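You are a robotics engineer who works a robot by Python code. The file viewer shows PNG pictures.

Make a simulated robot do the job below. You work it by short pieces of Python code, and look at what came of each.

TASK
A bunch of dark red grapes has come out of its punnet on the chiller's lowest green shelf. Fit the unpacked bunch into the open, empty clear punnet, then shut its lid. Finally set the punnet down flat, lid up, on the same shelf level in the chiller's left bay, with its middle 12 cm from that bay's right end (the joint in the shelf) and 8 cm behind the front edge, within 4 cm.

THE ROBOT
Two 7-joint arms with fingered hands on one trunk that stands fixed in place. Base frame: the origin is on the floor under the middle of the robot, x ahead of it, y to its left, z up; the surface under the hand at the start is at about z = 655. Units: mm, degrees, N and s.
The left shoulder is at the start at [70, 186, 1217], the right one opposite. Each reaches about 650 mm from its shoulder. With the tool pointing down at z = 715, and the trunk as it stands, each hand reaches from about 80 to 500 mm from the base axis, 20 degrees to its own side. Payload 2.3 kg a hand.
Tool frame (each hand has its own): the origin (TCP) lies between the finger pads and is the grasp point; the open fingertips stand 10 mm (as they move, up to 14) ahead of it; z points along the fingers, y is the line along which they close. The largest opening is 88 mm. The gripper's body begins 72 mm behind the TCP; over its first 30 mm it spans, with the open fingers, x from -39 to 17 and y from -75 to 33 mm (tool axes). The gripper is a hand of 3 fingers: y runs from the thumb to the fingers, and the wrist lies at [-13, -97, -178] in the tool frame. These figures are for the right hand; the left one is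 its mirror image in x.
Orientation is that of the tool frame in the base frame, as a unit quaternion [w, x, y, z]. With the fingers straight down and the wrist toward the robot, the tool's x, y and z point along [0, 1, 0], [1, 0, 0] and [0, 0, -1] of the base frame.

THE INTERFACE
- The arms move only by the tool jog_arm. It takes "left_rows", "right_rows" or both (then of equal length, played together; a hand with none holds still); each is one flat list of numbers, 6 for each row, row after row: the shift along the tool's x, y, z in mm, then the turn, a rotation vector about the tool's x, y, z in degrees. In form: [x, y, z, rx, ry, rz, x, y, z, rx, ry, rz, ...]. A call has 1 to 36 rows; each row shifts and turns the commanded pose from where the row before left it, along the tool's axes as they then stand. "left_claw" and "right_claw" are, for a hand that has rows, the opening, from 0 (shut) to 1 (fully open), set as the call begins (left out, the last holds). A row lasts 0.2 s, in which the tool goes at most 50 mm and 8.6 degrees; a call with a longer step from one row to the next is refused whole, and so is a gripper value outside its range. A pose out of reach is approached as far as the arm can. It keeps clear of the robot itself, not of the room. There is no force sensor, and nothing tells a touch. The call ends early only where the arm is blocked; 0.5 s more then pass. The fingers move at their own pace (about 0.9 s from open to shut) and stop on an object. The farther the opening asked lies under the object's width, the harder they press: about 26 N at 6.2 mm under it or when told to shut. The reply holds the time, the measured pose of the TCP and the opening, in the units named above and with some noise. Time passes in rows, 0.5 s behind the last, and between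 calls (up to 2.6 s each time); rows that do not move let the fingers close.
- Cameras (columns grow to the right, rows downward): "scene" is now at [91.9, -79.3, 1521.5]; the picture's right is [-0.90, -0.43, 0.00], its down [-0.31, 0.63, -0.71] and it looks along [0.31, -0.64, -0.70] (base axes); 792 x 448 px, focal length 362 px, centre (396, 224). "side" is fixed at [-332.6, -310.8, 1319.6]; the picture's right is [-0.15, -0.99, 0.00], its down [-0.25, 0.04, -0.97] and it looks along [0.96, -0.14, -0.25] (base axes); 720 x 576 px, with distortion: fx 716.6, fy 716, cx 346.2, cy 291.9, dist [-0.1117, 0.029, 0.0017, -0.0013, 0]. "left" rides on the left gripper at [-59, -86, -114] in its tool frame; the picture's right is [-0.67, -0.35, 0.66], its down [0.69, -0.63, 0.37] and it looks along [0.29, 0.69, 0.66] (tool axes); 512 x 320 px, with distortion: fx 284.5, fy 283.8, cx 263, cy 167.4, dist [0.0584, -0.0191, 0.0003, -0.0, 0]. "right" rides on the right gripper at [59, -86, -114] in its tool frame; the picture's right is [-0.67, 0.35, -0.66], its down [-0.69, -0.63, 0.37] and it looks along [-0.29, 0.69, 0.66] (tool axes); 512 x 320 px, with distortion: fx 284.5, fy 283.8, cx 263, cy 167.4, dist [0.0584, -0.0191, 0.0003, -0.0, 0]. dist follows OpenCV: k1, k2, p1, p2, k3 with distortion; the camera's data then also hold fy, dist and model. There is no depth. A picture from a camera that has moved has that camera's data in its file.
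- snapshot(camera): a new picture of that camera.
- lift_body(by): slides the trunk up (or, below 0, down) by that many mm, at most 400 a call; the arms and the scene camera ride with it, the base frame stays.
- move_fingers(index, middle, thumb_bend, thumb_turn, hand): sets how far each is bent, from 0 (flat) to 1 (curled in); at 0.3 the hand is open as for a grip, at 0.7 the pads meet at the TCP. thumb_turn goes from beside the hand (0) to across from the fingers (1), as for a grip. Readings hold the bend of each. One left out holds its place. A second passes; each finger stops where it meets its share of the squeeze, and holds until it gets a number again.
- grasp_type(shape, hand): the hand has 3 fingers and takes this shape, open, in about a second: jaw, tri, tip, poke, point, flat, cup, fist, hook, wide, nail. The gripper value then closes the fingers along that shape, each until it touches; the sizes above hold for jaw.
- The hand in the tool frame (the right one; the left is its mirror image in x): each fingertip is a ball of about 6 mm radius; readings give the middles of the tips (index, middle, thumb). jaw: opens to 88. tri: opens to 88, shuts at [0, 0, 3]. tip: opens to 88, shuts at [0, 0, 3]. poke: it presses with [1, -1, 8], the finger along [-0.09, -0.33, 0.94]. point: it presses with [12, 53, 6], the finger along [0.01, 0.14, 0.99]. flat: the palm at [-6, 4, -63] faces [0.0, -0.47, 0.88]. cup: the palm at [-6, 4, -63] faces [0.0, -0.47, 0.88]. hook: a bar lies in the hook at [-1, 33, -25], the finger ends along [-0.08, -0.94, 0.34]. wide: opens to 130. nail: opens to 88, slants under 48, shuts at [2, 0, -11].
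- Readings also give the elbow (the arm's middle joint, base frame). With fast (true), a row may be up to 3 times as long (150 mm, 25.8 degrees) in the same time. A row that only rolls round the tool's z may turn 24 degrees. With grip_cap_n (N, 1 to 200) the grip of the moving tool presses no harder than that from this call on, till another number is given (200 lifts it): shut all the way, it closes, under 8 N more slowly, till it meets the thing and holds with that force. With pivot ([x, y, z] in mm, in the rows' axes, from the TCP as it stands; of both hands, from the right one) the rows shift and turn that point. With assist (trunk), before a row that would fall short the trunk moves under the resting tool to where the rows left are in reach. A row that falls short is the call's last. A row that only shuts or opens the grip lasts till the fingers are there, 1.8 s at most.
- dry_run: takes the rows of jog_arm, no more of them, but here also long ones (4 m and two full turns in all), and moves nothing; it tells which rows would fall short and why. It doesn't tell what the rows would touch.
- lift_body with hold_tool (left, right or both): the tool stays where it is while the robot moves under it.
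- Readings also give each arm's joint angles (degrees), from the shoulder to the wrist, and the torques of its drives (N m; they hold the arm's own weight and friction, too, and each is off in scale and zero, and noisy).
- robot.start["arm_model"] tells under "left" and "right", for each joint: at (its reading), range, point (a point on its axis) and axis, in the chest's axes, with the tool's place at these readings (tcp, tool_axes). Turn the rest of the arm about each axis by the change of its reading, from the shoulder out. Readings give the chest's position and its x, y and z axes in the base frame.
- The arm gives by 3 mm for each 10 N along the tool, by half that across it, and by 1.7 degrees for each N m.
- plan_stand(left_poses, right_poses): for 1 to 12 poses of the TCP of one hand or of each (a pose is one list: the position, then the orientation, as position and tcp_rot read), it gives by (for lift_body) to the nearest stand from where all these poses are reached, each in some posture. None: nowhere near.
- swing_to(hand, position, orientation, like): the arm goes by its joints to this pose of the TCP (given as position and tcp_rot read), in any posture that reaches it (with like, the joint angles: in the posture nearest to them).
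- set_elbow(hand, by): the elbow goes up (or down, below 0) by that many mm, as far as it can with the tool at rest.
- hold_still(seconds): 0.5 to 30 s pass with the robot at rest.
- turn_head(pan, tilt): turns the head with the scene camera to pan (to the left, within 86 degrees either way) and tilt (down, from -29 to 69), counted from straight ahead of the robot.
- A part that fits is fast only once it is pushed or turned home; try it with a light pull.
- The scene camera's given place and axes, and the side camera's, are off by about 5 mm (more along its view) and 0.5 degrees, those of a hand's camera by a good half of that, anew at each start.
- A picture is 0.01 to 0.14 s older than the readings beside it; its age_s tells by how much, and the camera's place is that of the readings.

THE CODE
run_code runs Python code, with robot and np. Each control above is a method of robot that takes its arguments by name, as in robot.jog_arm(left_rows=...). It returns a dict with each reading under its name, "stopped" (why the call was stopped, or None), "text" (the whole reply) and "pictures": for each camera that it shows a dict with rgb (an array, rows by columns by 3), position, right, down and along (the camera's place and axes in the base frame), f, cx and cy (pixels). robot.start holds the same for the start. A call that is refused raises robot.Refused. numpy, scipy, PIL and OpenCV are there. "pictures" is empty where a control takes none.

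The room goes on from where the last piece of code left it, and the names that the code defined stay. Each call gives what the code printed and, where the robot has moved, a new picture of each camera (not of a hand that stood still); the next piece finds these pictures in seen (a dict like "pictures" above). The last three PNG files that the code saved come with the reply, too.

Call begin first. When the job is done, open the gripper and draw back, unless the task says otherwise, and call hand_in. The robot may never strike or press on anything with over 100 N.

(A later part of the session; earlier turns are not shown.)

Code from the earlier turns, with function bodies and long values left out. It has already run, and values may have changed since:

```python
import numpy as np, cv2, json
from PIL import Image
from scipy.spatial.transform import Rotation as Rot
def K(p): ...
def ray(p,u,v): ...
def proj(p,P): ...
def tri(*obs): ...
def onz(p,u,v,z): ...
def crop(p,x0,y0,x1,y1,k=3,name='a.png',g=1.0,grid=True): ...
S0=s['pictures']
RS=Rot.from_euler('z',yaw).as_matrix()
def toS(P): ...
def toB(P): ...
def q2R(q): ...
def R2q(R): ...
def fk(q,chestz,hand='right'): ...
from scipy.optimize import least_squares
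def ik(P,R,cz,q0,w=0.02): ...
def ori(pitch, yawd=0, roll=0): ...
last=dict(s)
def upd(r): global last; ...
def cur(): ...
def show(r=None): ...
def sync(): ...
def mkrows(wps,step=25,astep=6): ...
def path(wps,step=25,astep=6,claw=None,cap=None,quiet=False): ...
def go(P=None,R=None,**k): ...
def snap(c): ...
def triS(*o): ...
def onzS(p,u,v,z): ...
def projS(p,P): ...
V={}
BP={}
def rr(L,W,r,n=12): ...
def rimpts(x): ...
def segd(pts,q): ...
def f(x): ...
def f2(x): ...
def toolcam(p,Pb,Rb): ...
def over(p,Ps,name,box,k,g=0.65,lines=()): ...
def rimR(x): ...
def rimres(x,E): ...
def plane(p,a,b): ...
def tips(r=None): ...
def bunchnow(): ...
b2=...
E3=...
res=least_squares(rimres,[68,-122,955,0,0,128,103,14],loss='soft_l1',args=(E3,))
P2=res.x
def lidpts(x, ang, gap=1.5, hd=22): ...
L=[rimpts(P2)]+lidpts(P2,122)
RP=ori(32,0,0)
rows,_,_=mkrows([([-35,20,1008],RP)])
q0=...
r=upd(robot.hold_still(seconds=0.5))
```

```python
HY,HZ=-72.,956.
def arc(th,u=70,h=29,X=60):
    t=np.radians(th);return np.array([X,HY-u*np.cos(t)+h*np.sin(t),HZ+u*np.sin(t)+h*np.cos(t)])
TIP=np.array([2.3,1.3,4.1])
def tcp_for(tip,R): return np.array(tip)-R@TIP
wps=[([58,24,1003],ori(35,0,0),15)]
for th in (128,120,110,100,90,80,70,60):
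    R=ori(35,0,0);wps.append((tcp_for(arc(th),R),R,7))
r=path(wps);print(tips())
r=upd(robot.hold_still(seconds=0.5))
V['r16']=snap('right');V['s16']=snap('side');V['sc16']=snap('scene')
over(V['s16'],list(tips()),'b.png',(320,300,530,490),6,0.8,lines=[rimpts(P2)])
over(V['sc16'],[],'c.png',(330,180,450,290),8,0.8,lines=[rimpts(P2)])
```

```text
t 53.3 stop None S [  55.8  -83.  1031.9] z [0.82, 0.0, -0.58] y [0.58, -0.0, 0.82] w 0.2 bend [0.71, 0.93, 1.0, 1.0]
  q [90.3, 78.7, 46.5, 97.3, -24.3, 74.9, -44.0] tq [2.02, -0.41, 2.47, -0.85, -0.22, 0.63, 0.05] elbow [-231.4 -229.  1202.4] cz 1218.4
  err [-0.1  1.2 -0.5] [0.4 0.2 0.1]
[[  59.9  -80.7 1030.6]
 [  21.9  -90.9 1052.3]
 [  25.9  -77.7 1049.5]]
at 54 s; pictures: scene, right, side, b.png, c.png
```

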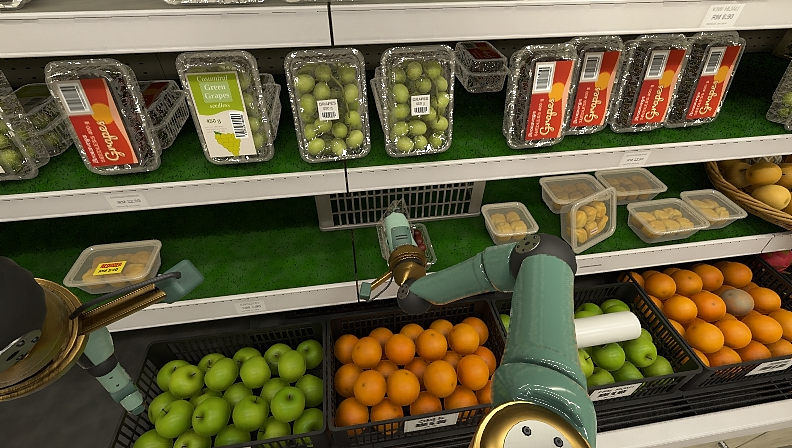

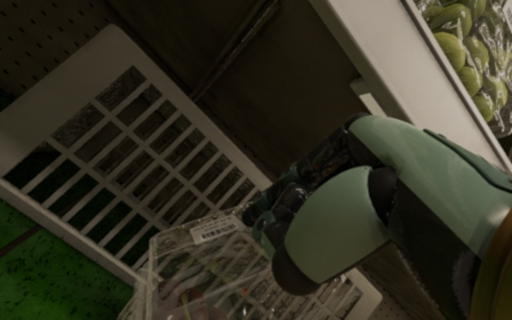

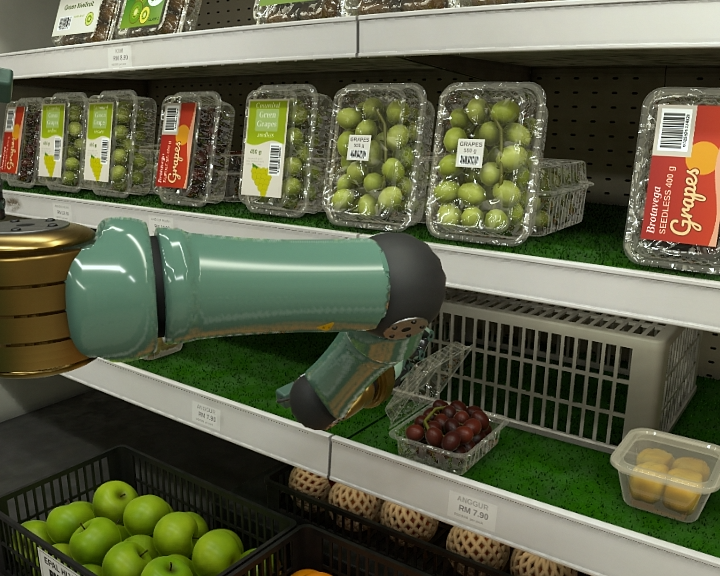

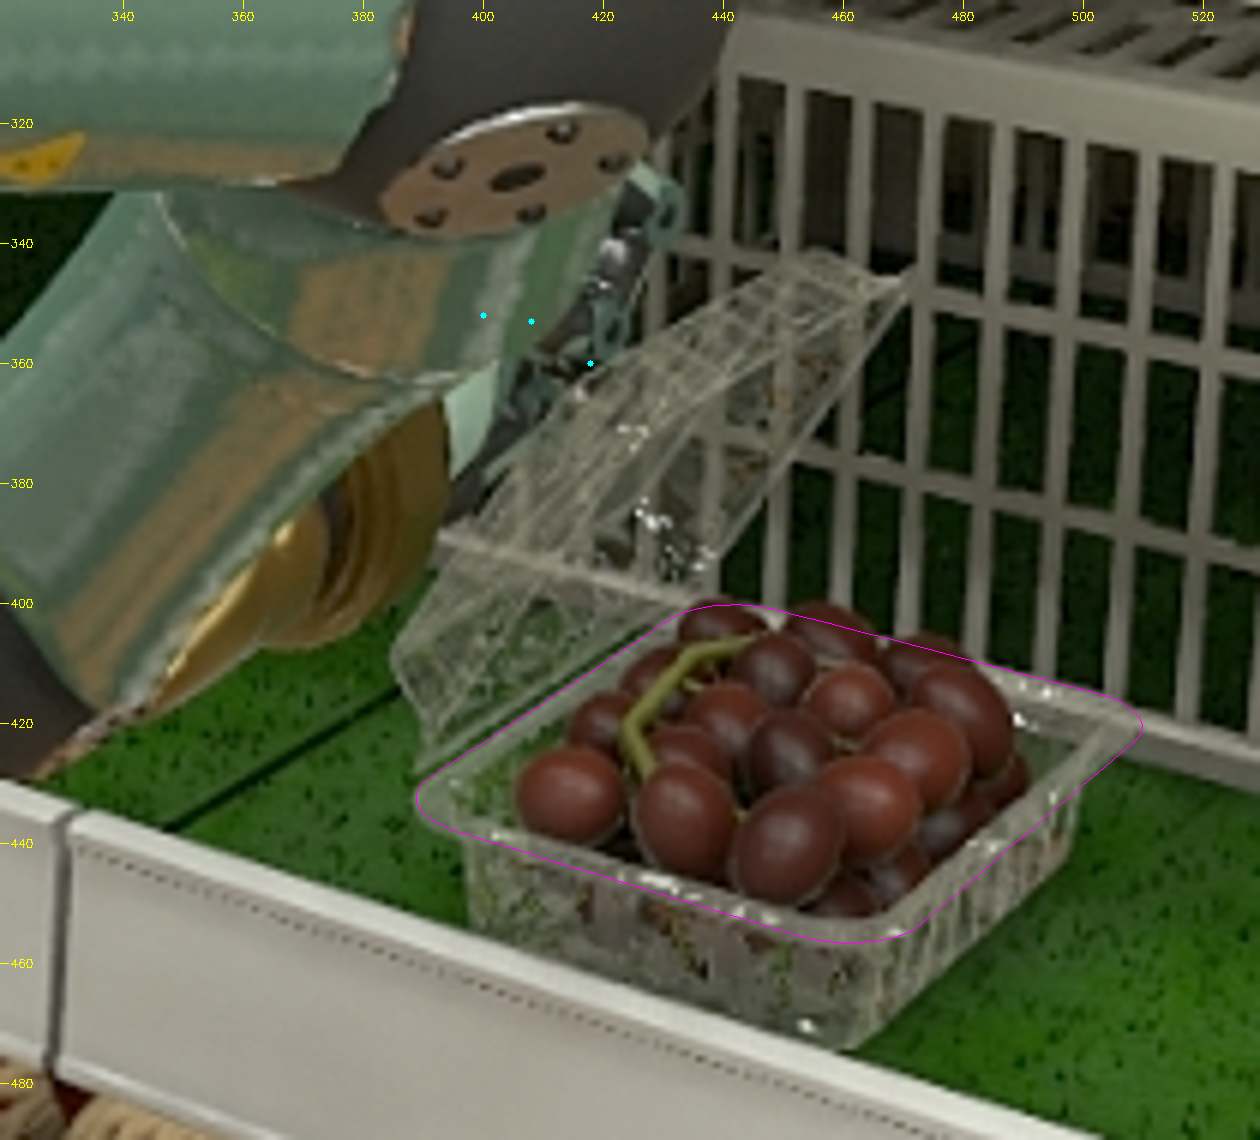

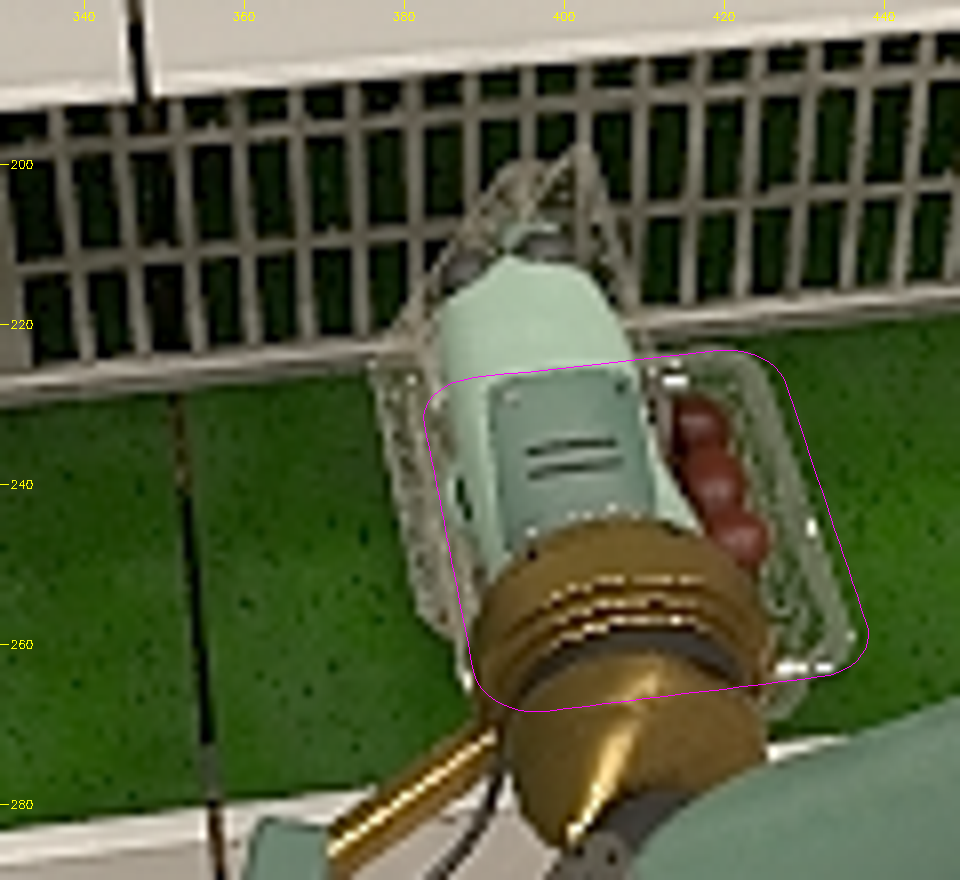

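```python
wps=[]
for th,p,u,X in ((50,40,71,61),(40,46,72,62),(30,53,73,63),(20,60,74,64),(10,66,75,65)):
    R=ori(p,0,0);wps.append((tcp_for(arc(th,u,29,X),R),R,5))
r=path(wps,astep=3);print(tips())
r=upd(robot.hold_still(seconds=0.5))
V['r17']=snap('right');V['s17']=snap('side');V['sc17']=snap('scene')
over(V['s17'],list(tips()),'b.png',(360,340,530,490),7,0.8)
over(V['r17'],[],'c.png',(100,150,400,320),4,0.55)
```

```text
t 57.9 stop None S [  62.4 -142.8 1000.6] z [0.4, 0.0, -0.92] y [0.92, 0.0, 0.4] w 0.2 bend [0.71, 0.93, 1.0, 1.0]
  q [102.1, 93.8, 55.9, 90.9, 18.1, 39.2, -89.8] tq [1.82, -0.79, 3.04, -0.71, -0.19, -0.05, 0.0] elbow [-264.3 -270.6 1207.3] cz 1218.4
  err [ 0.2  0.3 -0.2] [0.1 0.3 0.4]
[[  65.2 -140.5  997.4]
 [  43.9 -150.7 1035.6]
 [  45.8 -137.5 1031.1]]
at 58 s; pictures: scene, right, side, b.png, c.png
```

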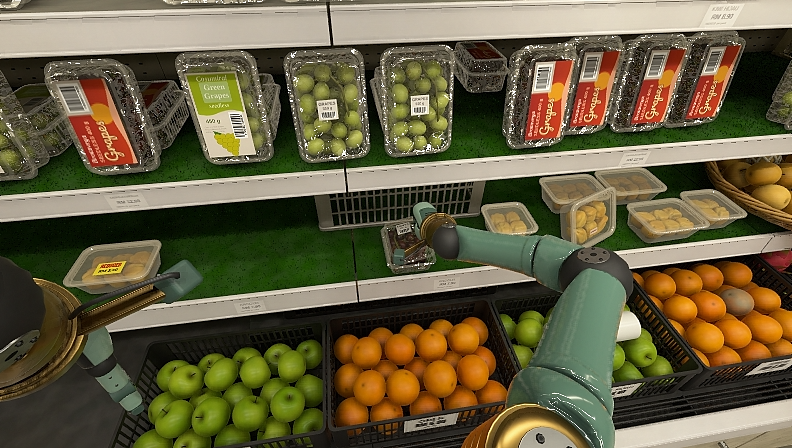

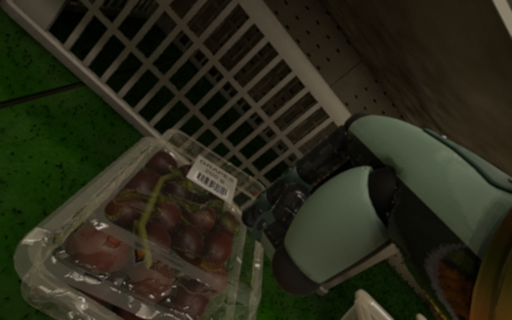

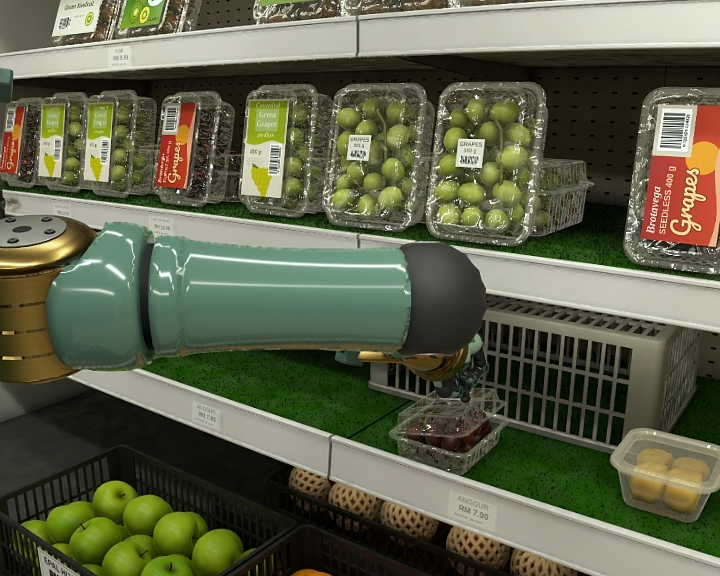

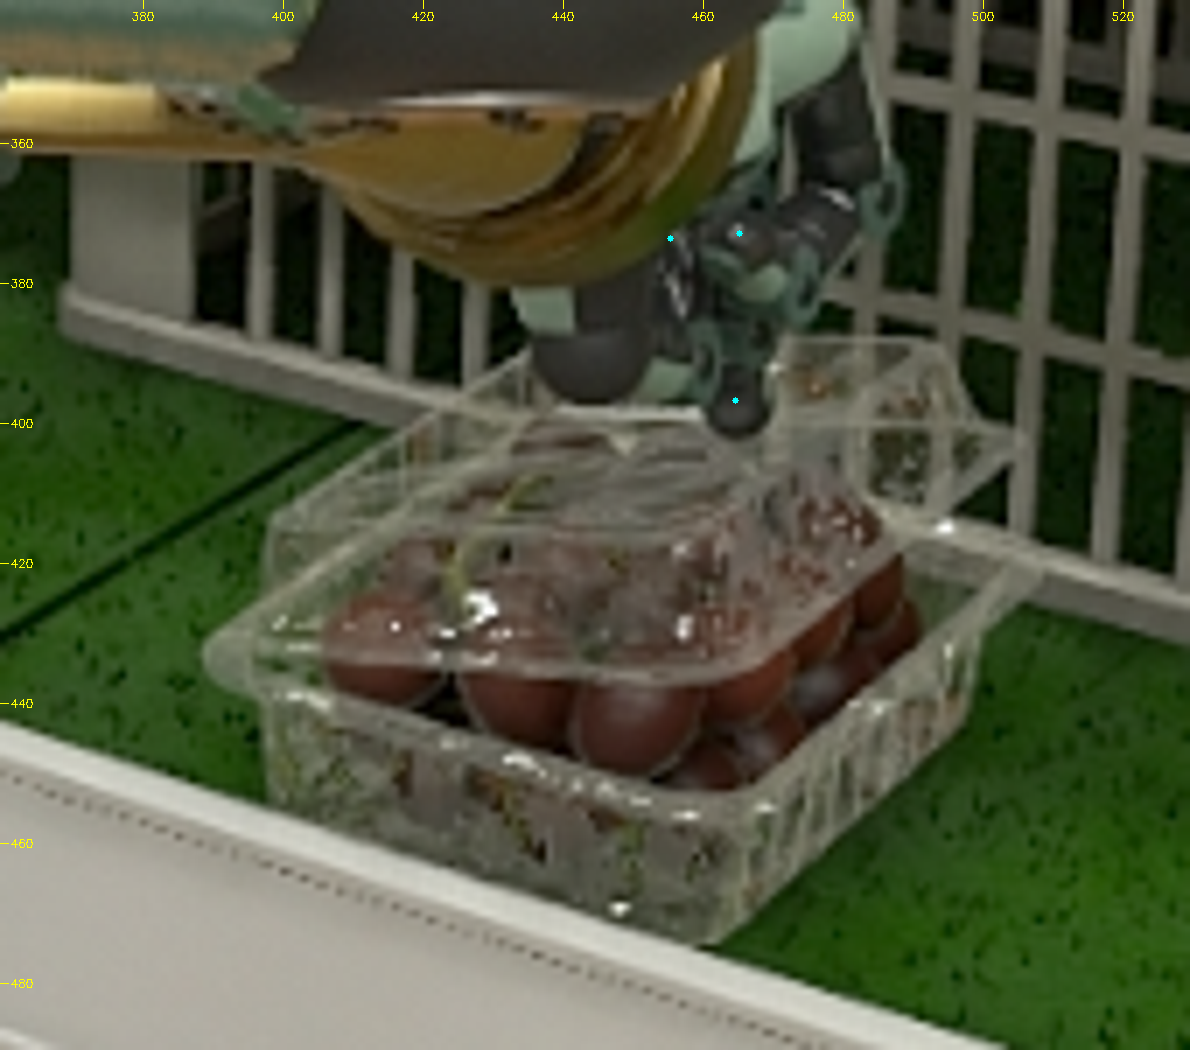

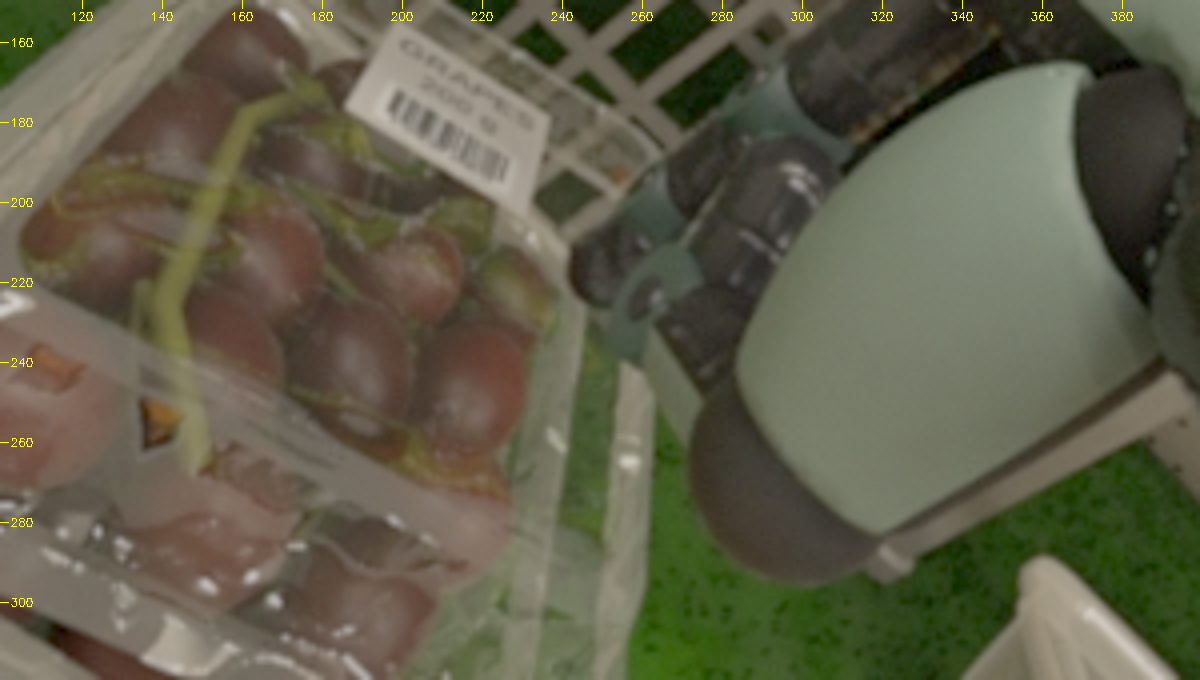

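```python
RPp=ori(66,0,0)
ims=[]
for tip in ([65,-145,988],[65,-146.5,983],[65,-147,980]):
    r=go(tcp_for(tip,RPp),RPp,step=2.5);print(tips()[0],r['right_fingertips'][0])
    p=snap('side');ims.append(p['rgb'][380:485,380:520])
def strip(ims,name,k=5,g=0.8):
    im=np.vstack([np.hstack(ims[i:i+2]+[ims[0]*0]*(2-len(ims[i:i+2]))) for i in range(0,len(ims),2)]);im=(255*(im/255.)**g).astype(np.uint8)
    Image.fromarray(im).resize((im.shape[1]*k,im.shape[0]*k),Image.BICUBIC).save(name)
strip(ims,'a.png')
```

```text
t 59.7 stop None S [  62.5 -146.9  991.5] z [0.4, 0.0, -0.92] y [0.92, 0.0, 0.4] w 0.2 bend [0.71, 0.93, 1.0, 1.0]
  q [101.1, 93.2, 54.2, 89.5, 15.4, 37.5, -86.0] tq [1.61, -1.02, 2.93, -0.73, -0.22, -0.03, 0.0] elbow [-262.6 -273.9 1206.6] cz 1218.4
  err [0.4 0.4 0.3] [0.2 0.2 0.2]
[  65.3 -144.5  988.3] [2.3, 1.3, 4.1]
t 60.7 stop None S [  60.4 -148.9  987.9] z [0.4, 0.0, -0.91] y [0.91, 0.0, 0.4] w 0.2 bend [0.7, 0.93, 1.0, 1.0]
  q [100.5, 93.0, 53.3, 89.0, 13.8, 36.8, -83.7] tq [0.56, -0.94, 1.39, -0.7, 0.01, 0.02, -0.01] elbow [-259.8 -270.7 1207.7] cz 1218.5
  err [-1.7 -0.1  1.7] [0.1 0.1 0.1]
[  63.3 -147.6  986.3] [1.3, 2.0, 2.6]
t 61.5 stop None S [  60.6 -148.9  987.6] z [0.41, 0.01, -0.91] y [0.91, 0.0, 0.41] w 0.2 bend [0.71, 0.93, 1.0, 1.0]
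  q [100.2, 92.3, 52.8, 87.9, 13.2, 36.0, -82.4] tq [-0.82, -0.48, -0.85, -0.67, 0.34, 0.01, -0.1] elbow [-259.9 -269.7 1203.1] cz 1218.8
  err [-1.6  0.4  4.4] [ 0.4 -0.1  0.4]
[  63.4 -147.5  986.1] [1.3, 2.0, 2.6]
at 61 s; pictures: scene, right, side, a.png
```

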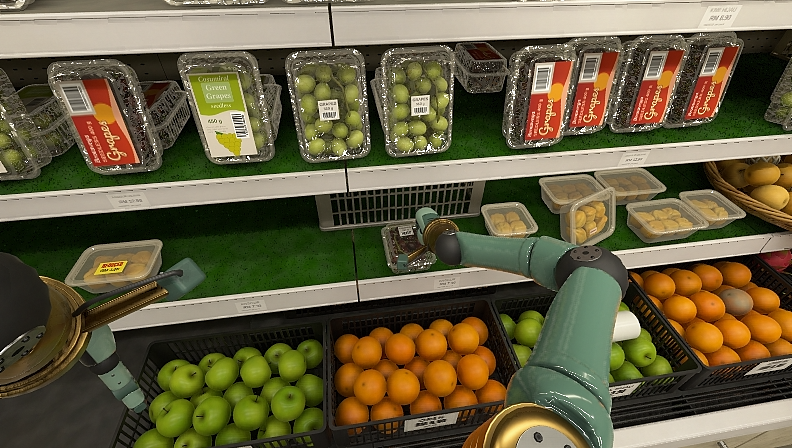

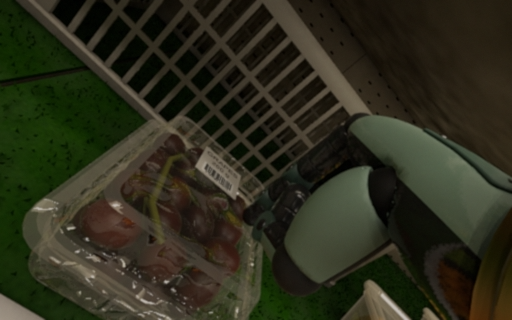

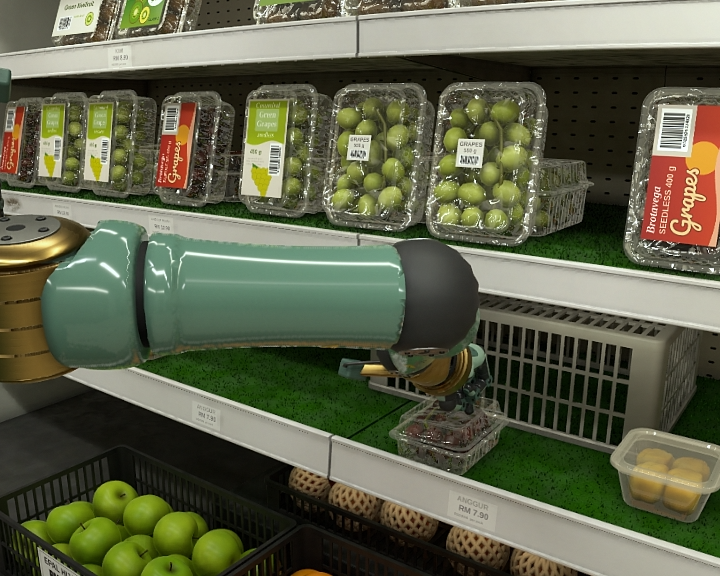

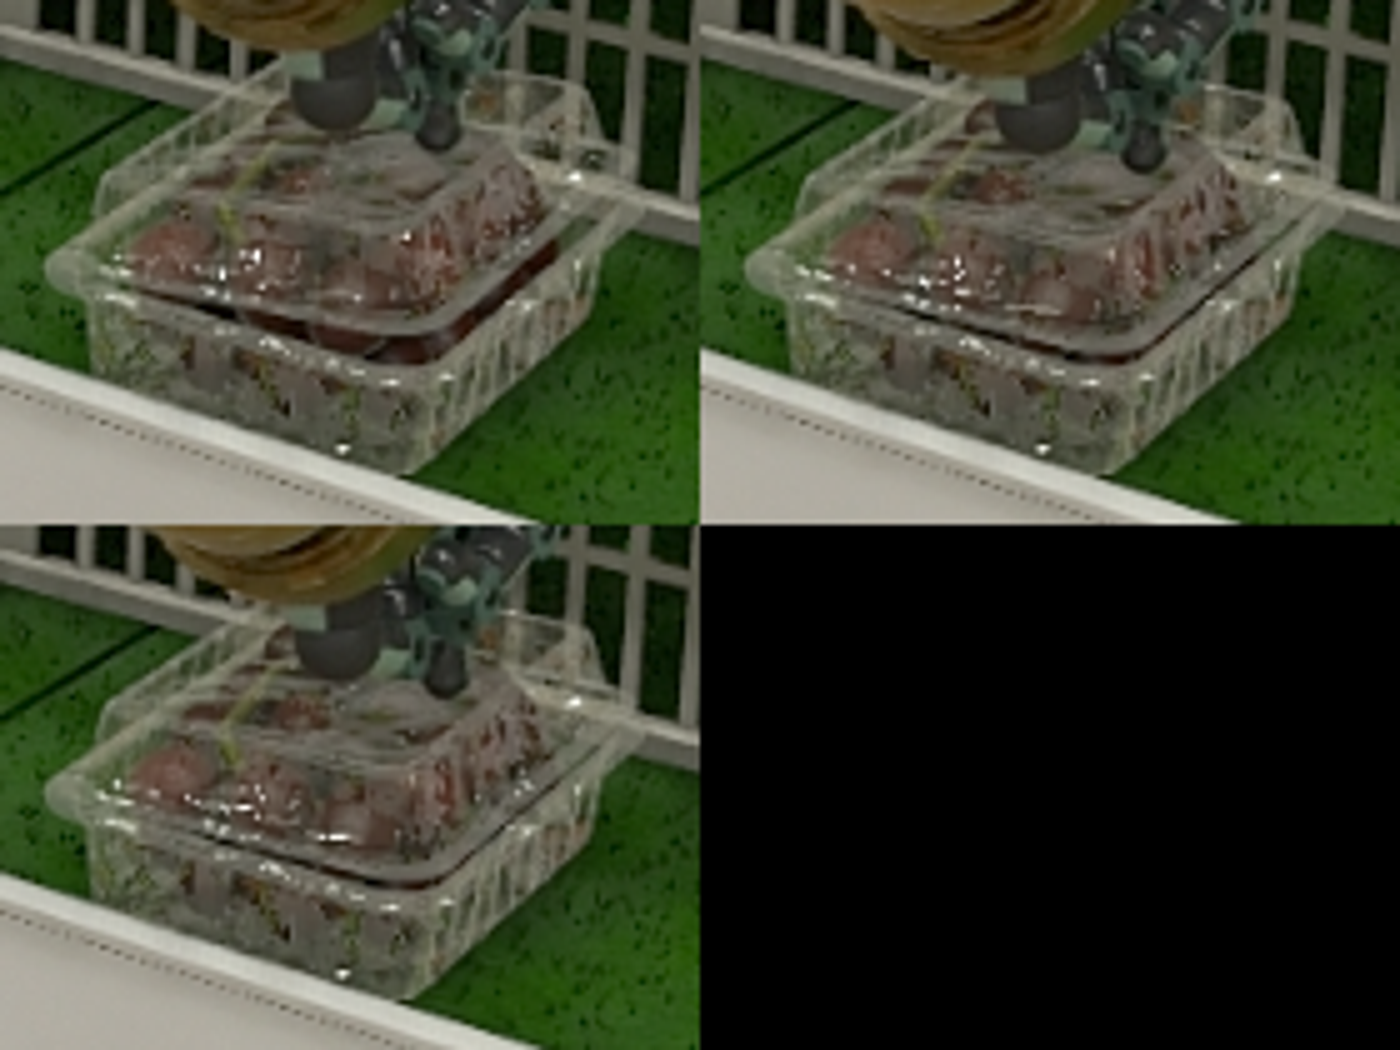

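```python
tq0=np.array([1.7,-0.9,2.98,-0.72,-0.2,-0.04,0.0])
def force(r,tq0):
    P,R,pts,axs=fk(r['right_joint angles'],r['chest position'][2])
    J=np.cross(axs,P-pts)/1000
    F=np.linalg.lstsq(J,np.array(r['right_joint torques'])-tq0,rcond=None)[0]
    return RS.T@F
print('now',force(last,tq0))
ims=[]
for zt in (978.5,977,975.5,974):
    r=go(tcp_for([65,-147,zt],RPp),RPp,step=2.5,quiet=True);F=force(r,tq0);print(zt,tips()[0],F,r['right_bend'])
    p=snap('side');ims.append(p['rgb'][380:485,380:520])
    if np.linalg.norm(F)>24 or tips()[0][2]<983.5: break
strip(ims,'a.png')
```

```text
now [  4.4   0.2 -12. ]
  err [-2.2  0.9  3.7] [ 0.3 -0.2  0.4]
978.5 [  61.  -147.3  982.3] [  3.4   0.4 -12.7] [0.7, 0.93, 1.0, 1.0]
at 62 s; pictures: scene, side, a.png
```

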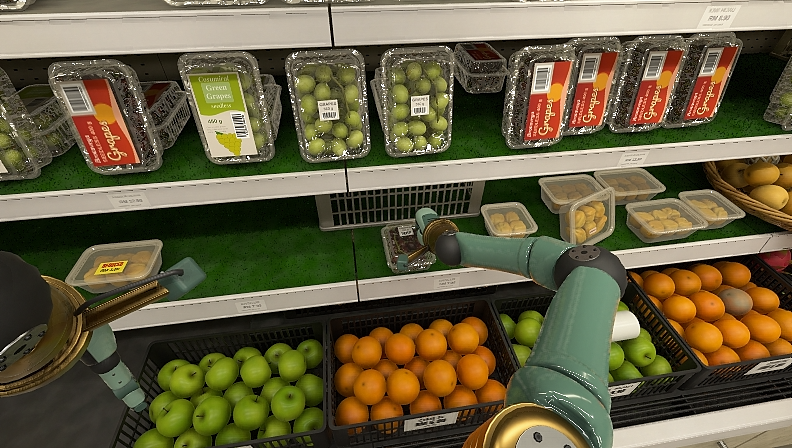

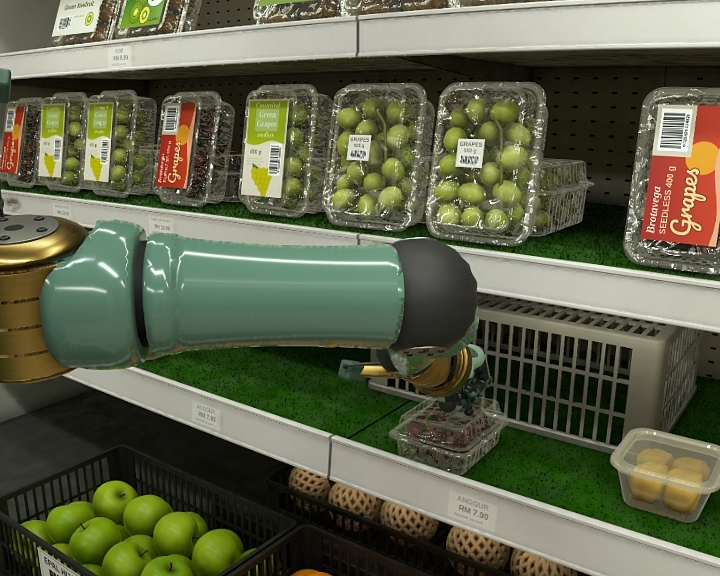

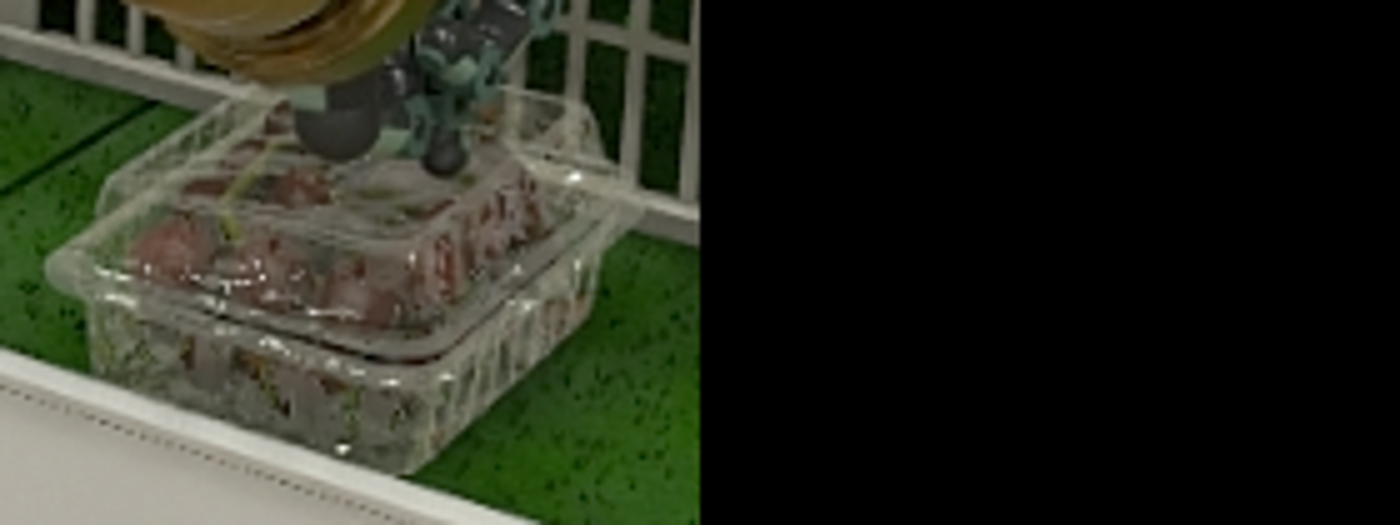

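```python
ims=[]
for zt in (977,975.5,974,972.5):
    r=go(tcp_for([65,-147,zt],RPp),RPp,step=2.5,quiet=True);F=force(r,tq0);print(zt,cur()[0],tips()[0],F,r['right_bend'])
    p=snap('side');ims.append(p['rgb'][380:485,380:520])
    if np.linalg.norm(F)>22: break
strip(ims,'a.png')
```

```text
err [-1.6  0.3  3.9] [ 0.3 -0.2  0.3]
977 [  60.6 -149.   984.1] [  61.1 -146.2  982.2] [-1.6 -0.7 -6.9] [0.71, 0.93, 1.0, 1.0]
  err [-2.2  0.4  4.9] [ 0.3 -0.2  0.3]
975.5 [  59.9 -148.9  983.6] [  60.9 -147.1  980.5] [  4.9   1.  -14.5] [0.71, 0.93, 1.0, 1.0]
  err [-2.6  1.6  6.6] [ 0.3 -0.3  0.2]
974 [  59.6 -147.7  983.8] [  62.4 -145.6  982.3] [ -1.    0.5 -11.9] [0.71, 0.93, 1.0, 1.0]
  err [-2.9  1.6  7.9] [ 0.5 -0.5  0.3]
972.5 [  59.3 -147.7  983.6] [  61.7 -145.7  981.3] [ -0.7   0.5 -14. ] [0.71, 0.93, 1.0, 1.0]
at 64 s; pictures: scene, side, a.png
```

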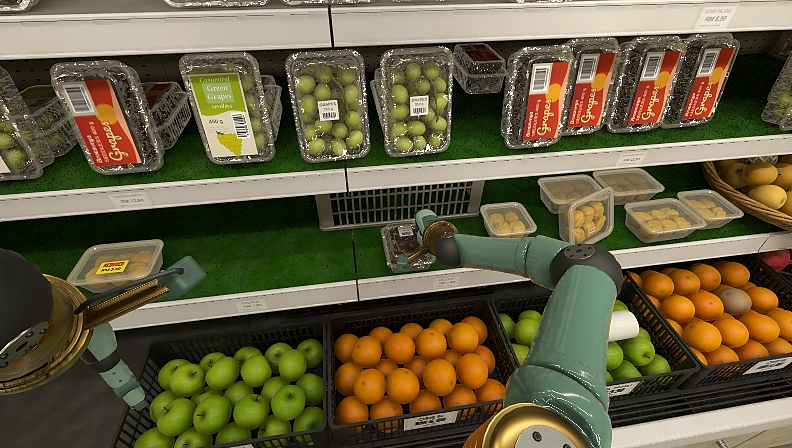

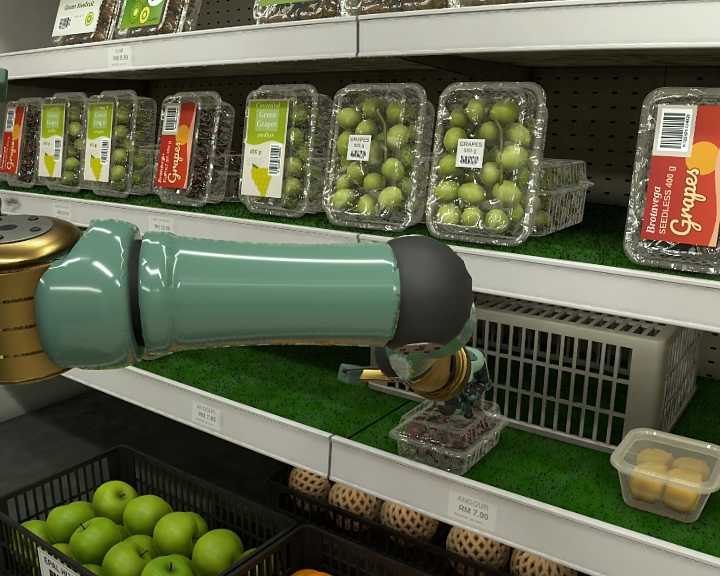

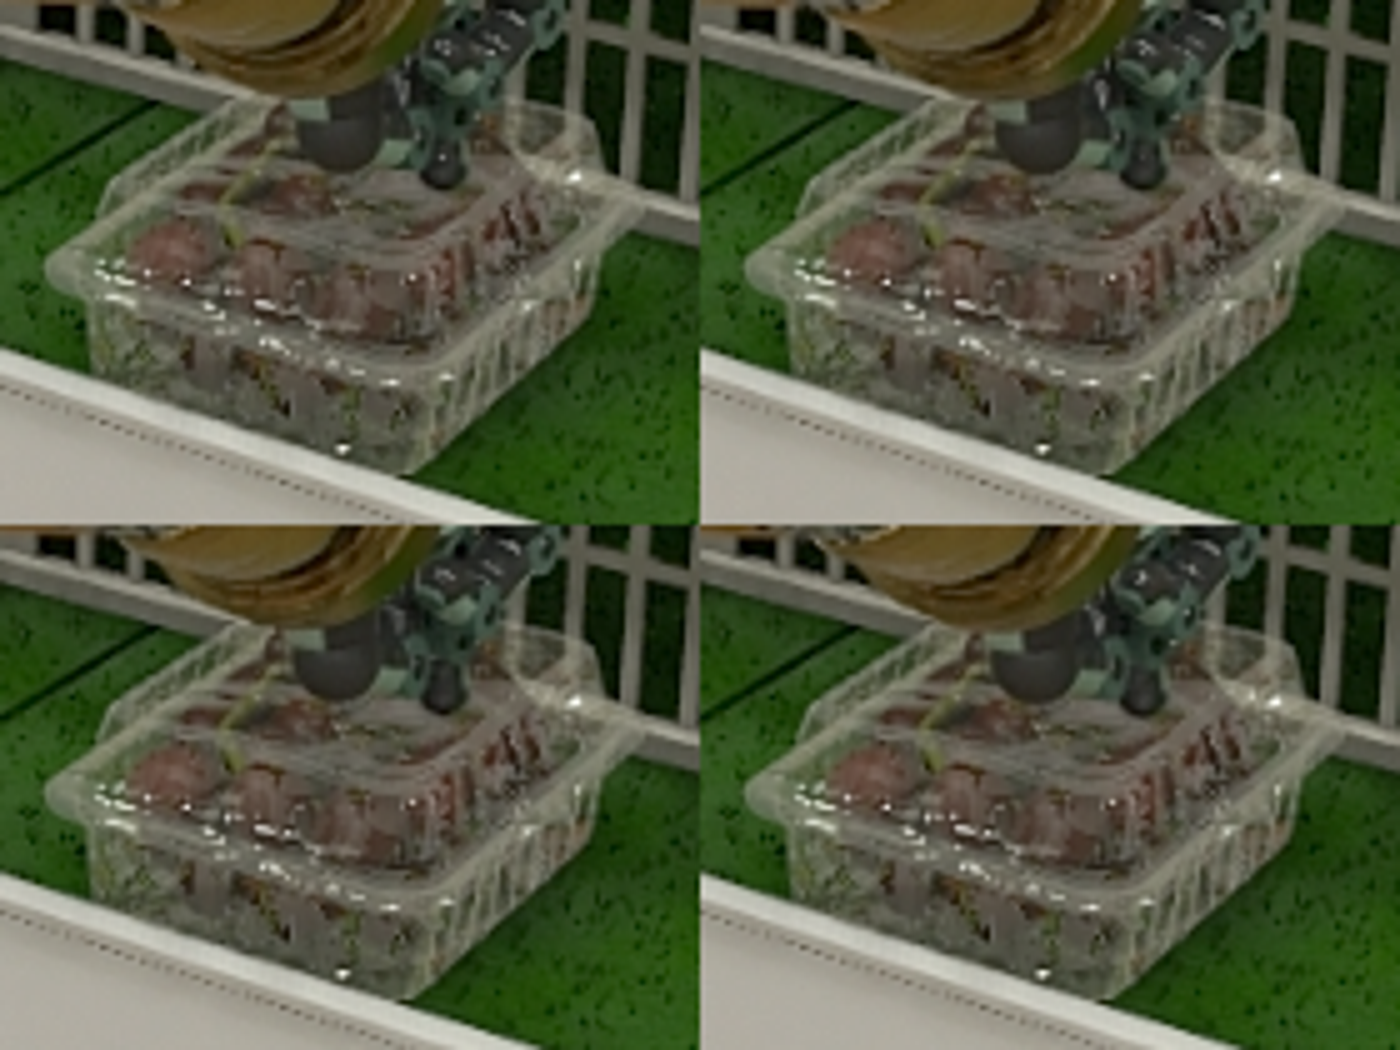

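```python
r=path([(tcp_for([62,-147,990],RPp),RPp,5),(tcp_for([40,-147,1005],ori(60,0,0)),ori(60,0,0),10)])
r=upd(robot.hold_still(seconds=1.5))
V['r18']=snap('right');V['s18']=snap('side');V['sc18']=snap('scene')
over(V['s18'],[],'b.png',(370,370,530,490),8,0.8)
over(V['r18'],[],'c.png',(0,120,320,320),4,0.55)
```

```text
t 66.3 stop None S [  36.6 -149.  1008.7] z [0.5, 0.0, -0.87] y [0.87, 0.0, 0.5] w 0.2 bend [0.71, 0.93, 1.0, 1.0]
  q [102.6, 101.8, 54.3, 102.9, 2.6, 45.1, -80.9] tq [1.17, -0.7, 3.45, -0.26, -0.19, 0.12, -0.01] elbow [-285.3 -293.4 1199. ] cz 1219.2
  err [-0.2  0.3  0.8] [0.2 0.1 0.2]
at 68 s; pictures: scene, right, left, side, b.png, c.png
```

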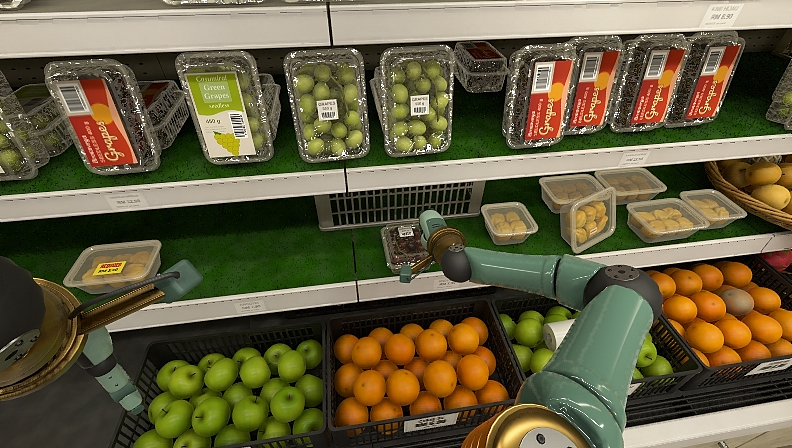

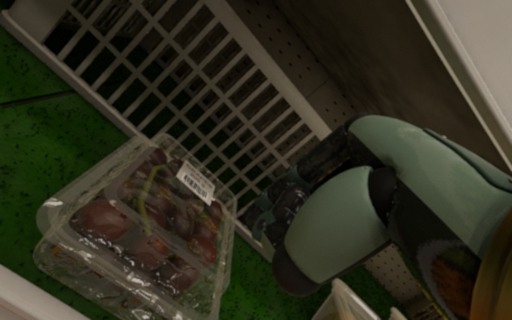

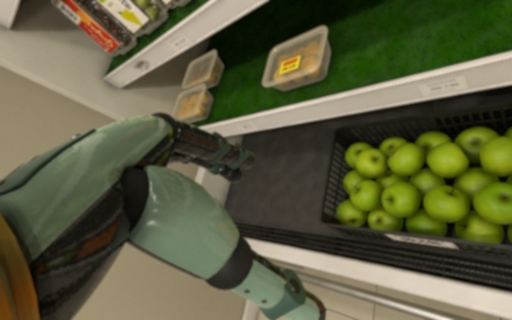

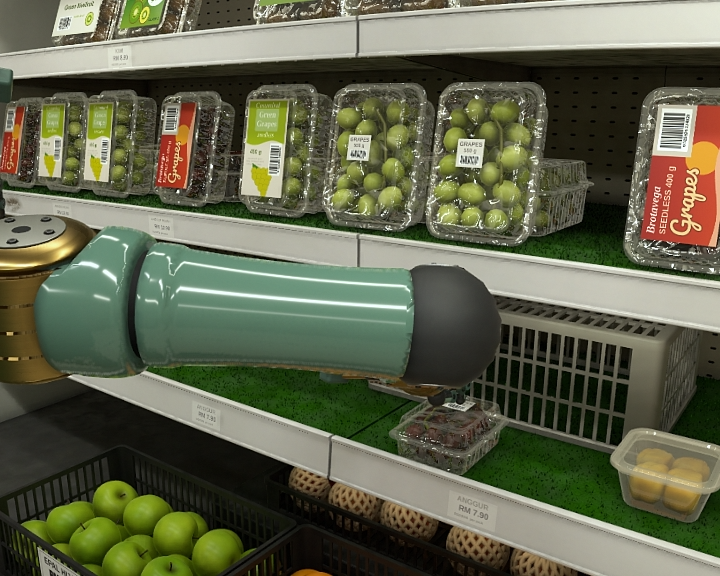

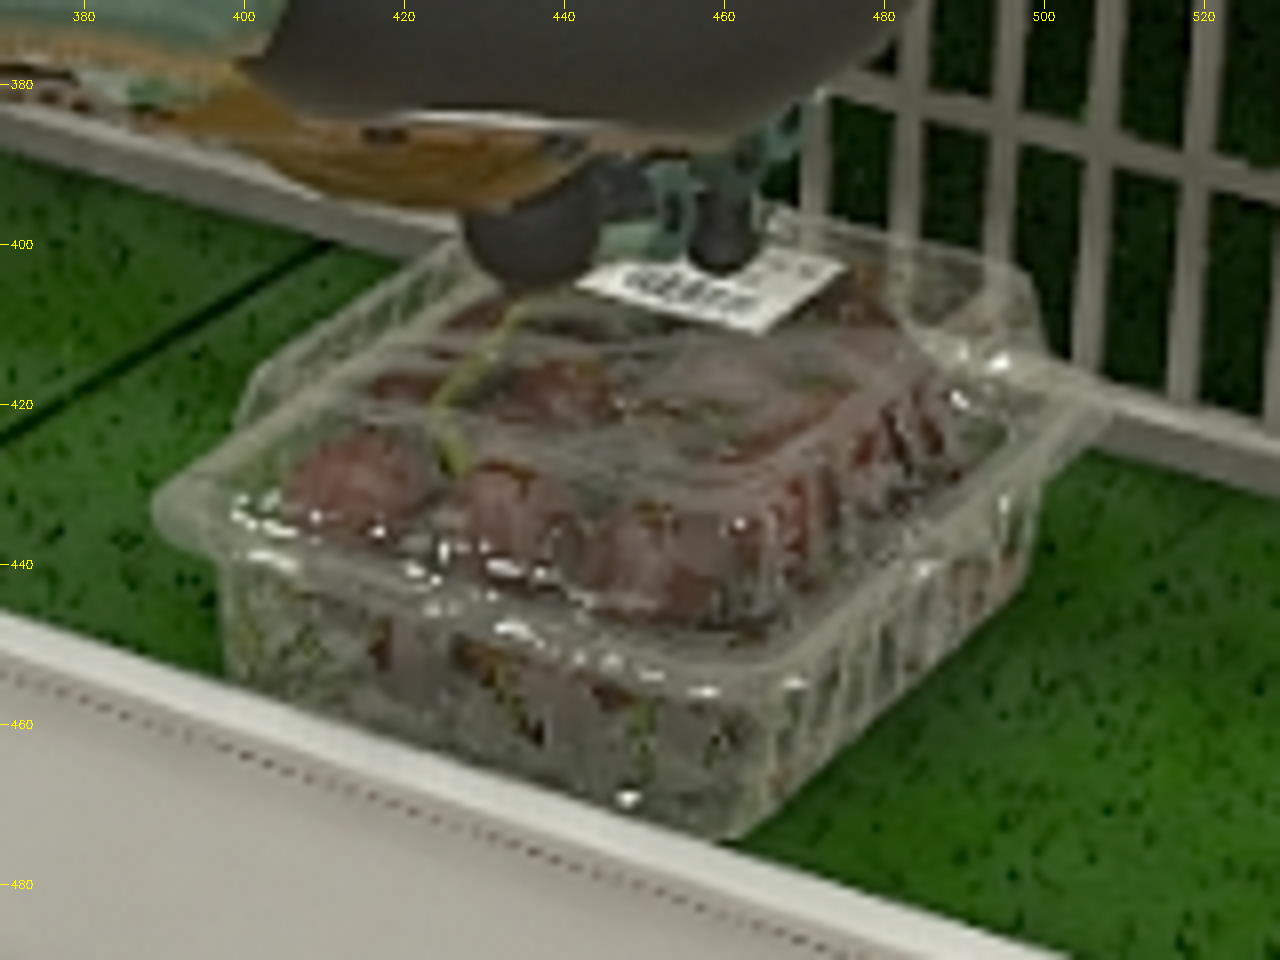

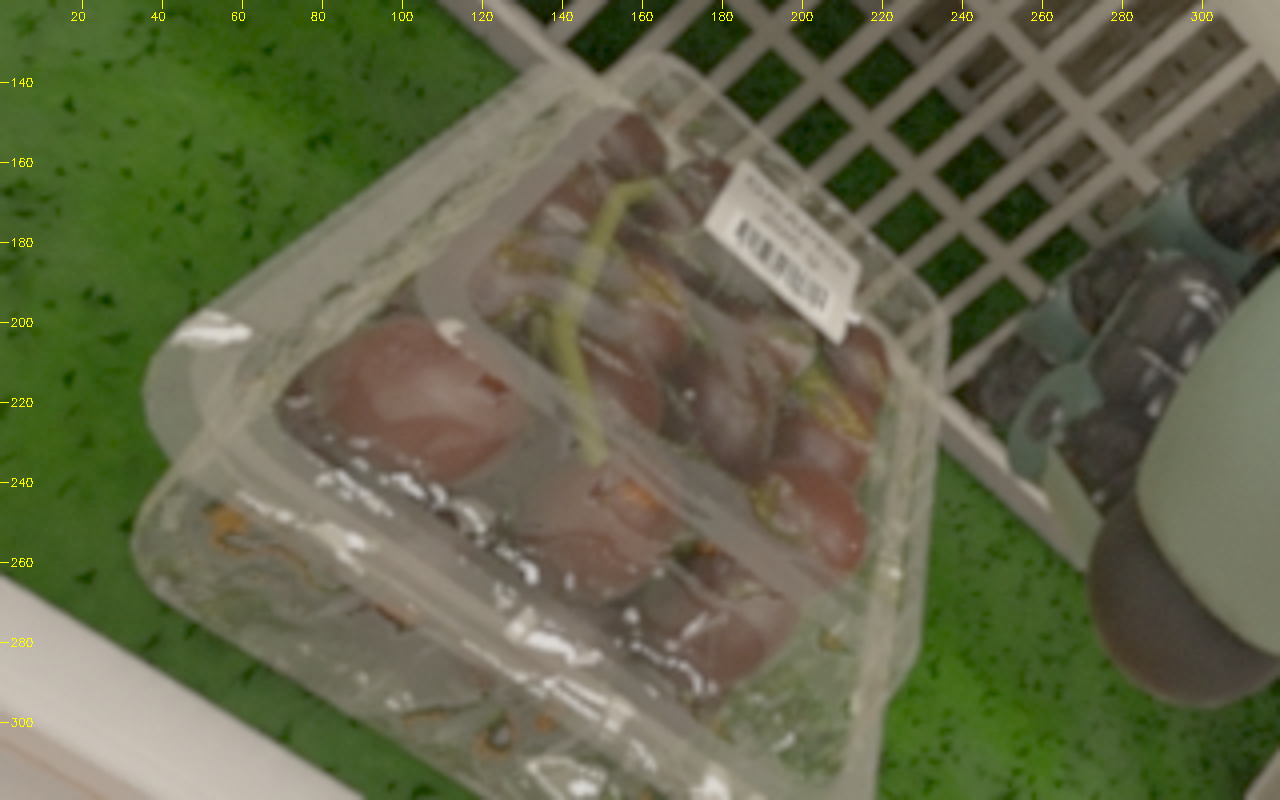

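```python
hc=dict(position=np.array([59,-86,-114.]),right=np.array([-0.67,0.35,-0.66]),down=np.array([-0.69,-0.63,0.37]),along=np.array([-0.29,0.69,0.66]),f=284.5,fy=283.8,cx=263,cy=167.4,dist=S0['right']['dist'])
def onx(u,v,x):
    o,d=ray(hc,u,v);return o+d*(x-o[0])/d[0]
print('wide96: thumb mcp',onx(290,270,2),'ip',onx(228,305,2),'base',onx(385,195,2),' idx dip',onx(286,150,7),'pip',onx(305,143,8),'mcp',onx(358,125,9))
print('jaw76: thumb mcp',onx(289,258,2),'ip',onx(236,285,2),'tip',onx(210,296,1),' idx dip',onx(280,160,7),'pip',onx(301,149,8))
print('inner edges wide96', onx(268,252,2),onx(282,235,2),onx(310,190,2),onx(230,286,2))
Image.fromarray(np.vstack([V['r4']['rgb'],V['r5']['rgb']])[:,150:]).resize((362*2,1280),Image.BICUBIC).save('a.png')
for p in (45,50):
  for yw in (0,10,20,30):
    for cz in (1150,1080,1040):
        q,e=ik(toB([80,120,955]),RS@ori(p,yw,90),cz,[80,30,88,40,27,70,-20]);print(p,yw,cz,q,round(e,1))
```

```text
wide96: thumb mcp [  2.  -38.8 -44.7] ip [  2.  -49.4 -17. ] base [  2.  -16.8 -77. ]  idx dip [  7.   44.4 -13.4] pip [  8.   37.1 -31.8] mcp [  9.   23.8 -66.9]
jaw76: thumb mcp [  2.  -33.8 -42.2] ip [  2.  -41.5 -16.4] tip [  1.  -44.1   1.5]  idx dip [  7.   35.2 -12.2] pip [  8.   32.5 -30.5]
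inner edges wide96 [  2.  -28.7 -28.6] [  2.  -21.5 -33.5] [  2.    1.3 -41.3] [  2.  -41.5 -12.4]
45 0 1150 [ 80.2  11.3  90.3  12.   33.3  76.2 -21. ] 45.9
45 0 1080 [ 88.5  11.   88.8  12.   34.9  81.9 -27.3] 41.2
45 0 1040 [ 92.7  10.8  93.6  12.   30.2  84.8 -31.4] 41.5
45 10 1150 [ 79.7  12.1  92.2  12.   30.7  71.6 -26.7] 28.5
45 10 1080 [ 88.3  11.8  91.6  12.   32.4  77.6 -33.7] 23.5
45 10 1040 [ 93.   11.7  92.7  12.   31.7  80.3 -37.7] 23.9
45 20 1150 [ 79.6  13.3  91.6  12.   31.6  66.3 -32.9] 11.7
45 20 1080 [ 88.5  13.1  92.5  12.   33.   72.7 -40.7] 6.7
45 20 1040 [ 93.6  13.1  92.9  12.   33.5  75.6 -45. ] 7.3
45 30 1150 [ 79.7  23.6  89.5  29.4  32.4  66.5 -34.3] 0.0
45 30 1080 [ 88.7  28.2  90.6  38.7  34.7  75.7 -40. ] 0.0
45 30 1040 [ 93.8  27.5  91.7  37.4  35.9  78.5 -45. ] 0.0
50 0 1150 [ 81.2  12.1  92.9  12.   34.4  77.1 -25.6] 50.0
50 0 1080 [ 89.7  11.7  89.5  12.   37.6  82.8 -31.4] 46.3
50 0 1040 [ 94.   11.5  92.5  12.   34.3  85.6 -35.2] 47.2
50 10 1150 [ 80.7  12.8  94.4  12.   32.3  72.7 -31.9] 33.3
50 10 1080 [ 89.5  12.5  91.7  12.   35.6  78.6 -38.3] 29.5
50 10 1040 [ 94.   12.4  94.5  12.   33.   81.5 -42.2] 30.5
50 20 1150 [ 80.7  13.9  93.3  12.   33.7  67.7 -38.6] 17.4
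50 20 1080 [ 89.6  13.7  93.9  12.   34.8  74.1 -45.8] 13.5
50 20 1040 [ 94.5  13.7  94.4  12.   35.   77.  -49.7] 14.7
50 30 1150 [ 80.8  15.6  93.4  12.2  35.4  62.1 -46.5] 2.6
50 30 1080 [ 89.8  20.   93.5  21.5  37.1  72.5 -51.2] 0.1
50 30 1040 [ 95.1  16.2  95.2  13.5  37.3  72.8 -58.2] 0.5
at 68 s; pictures: a.png
```

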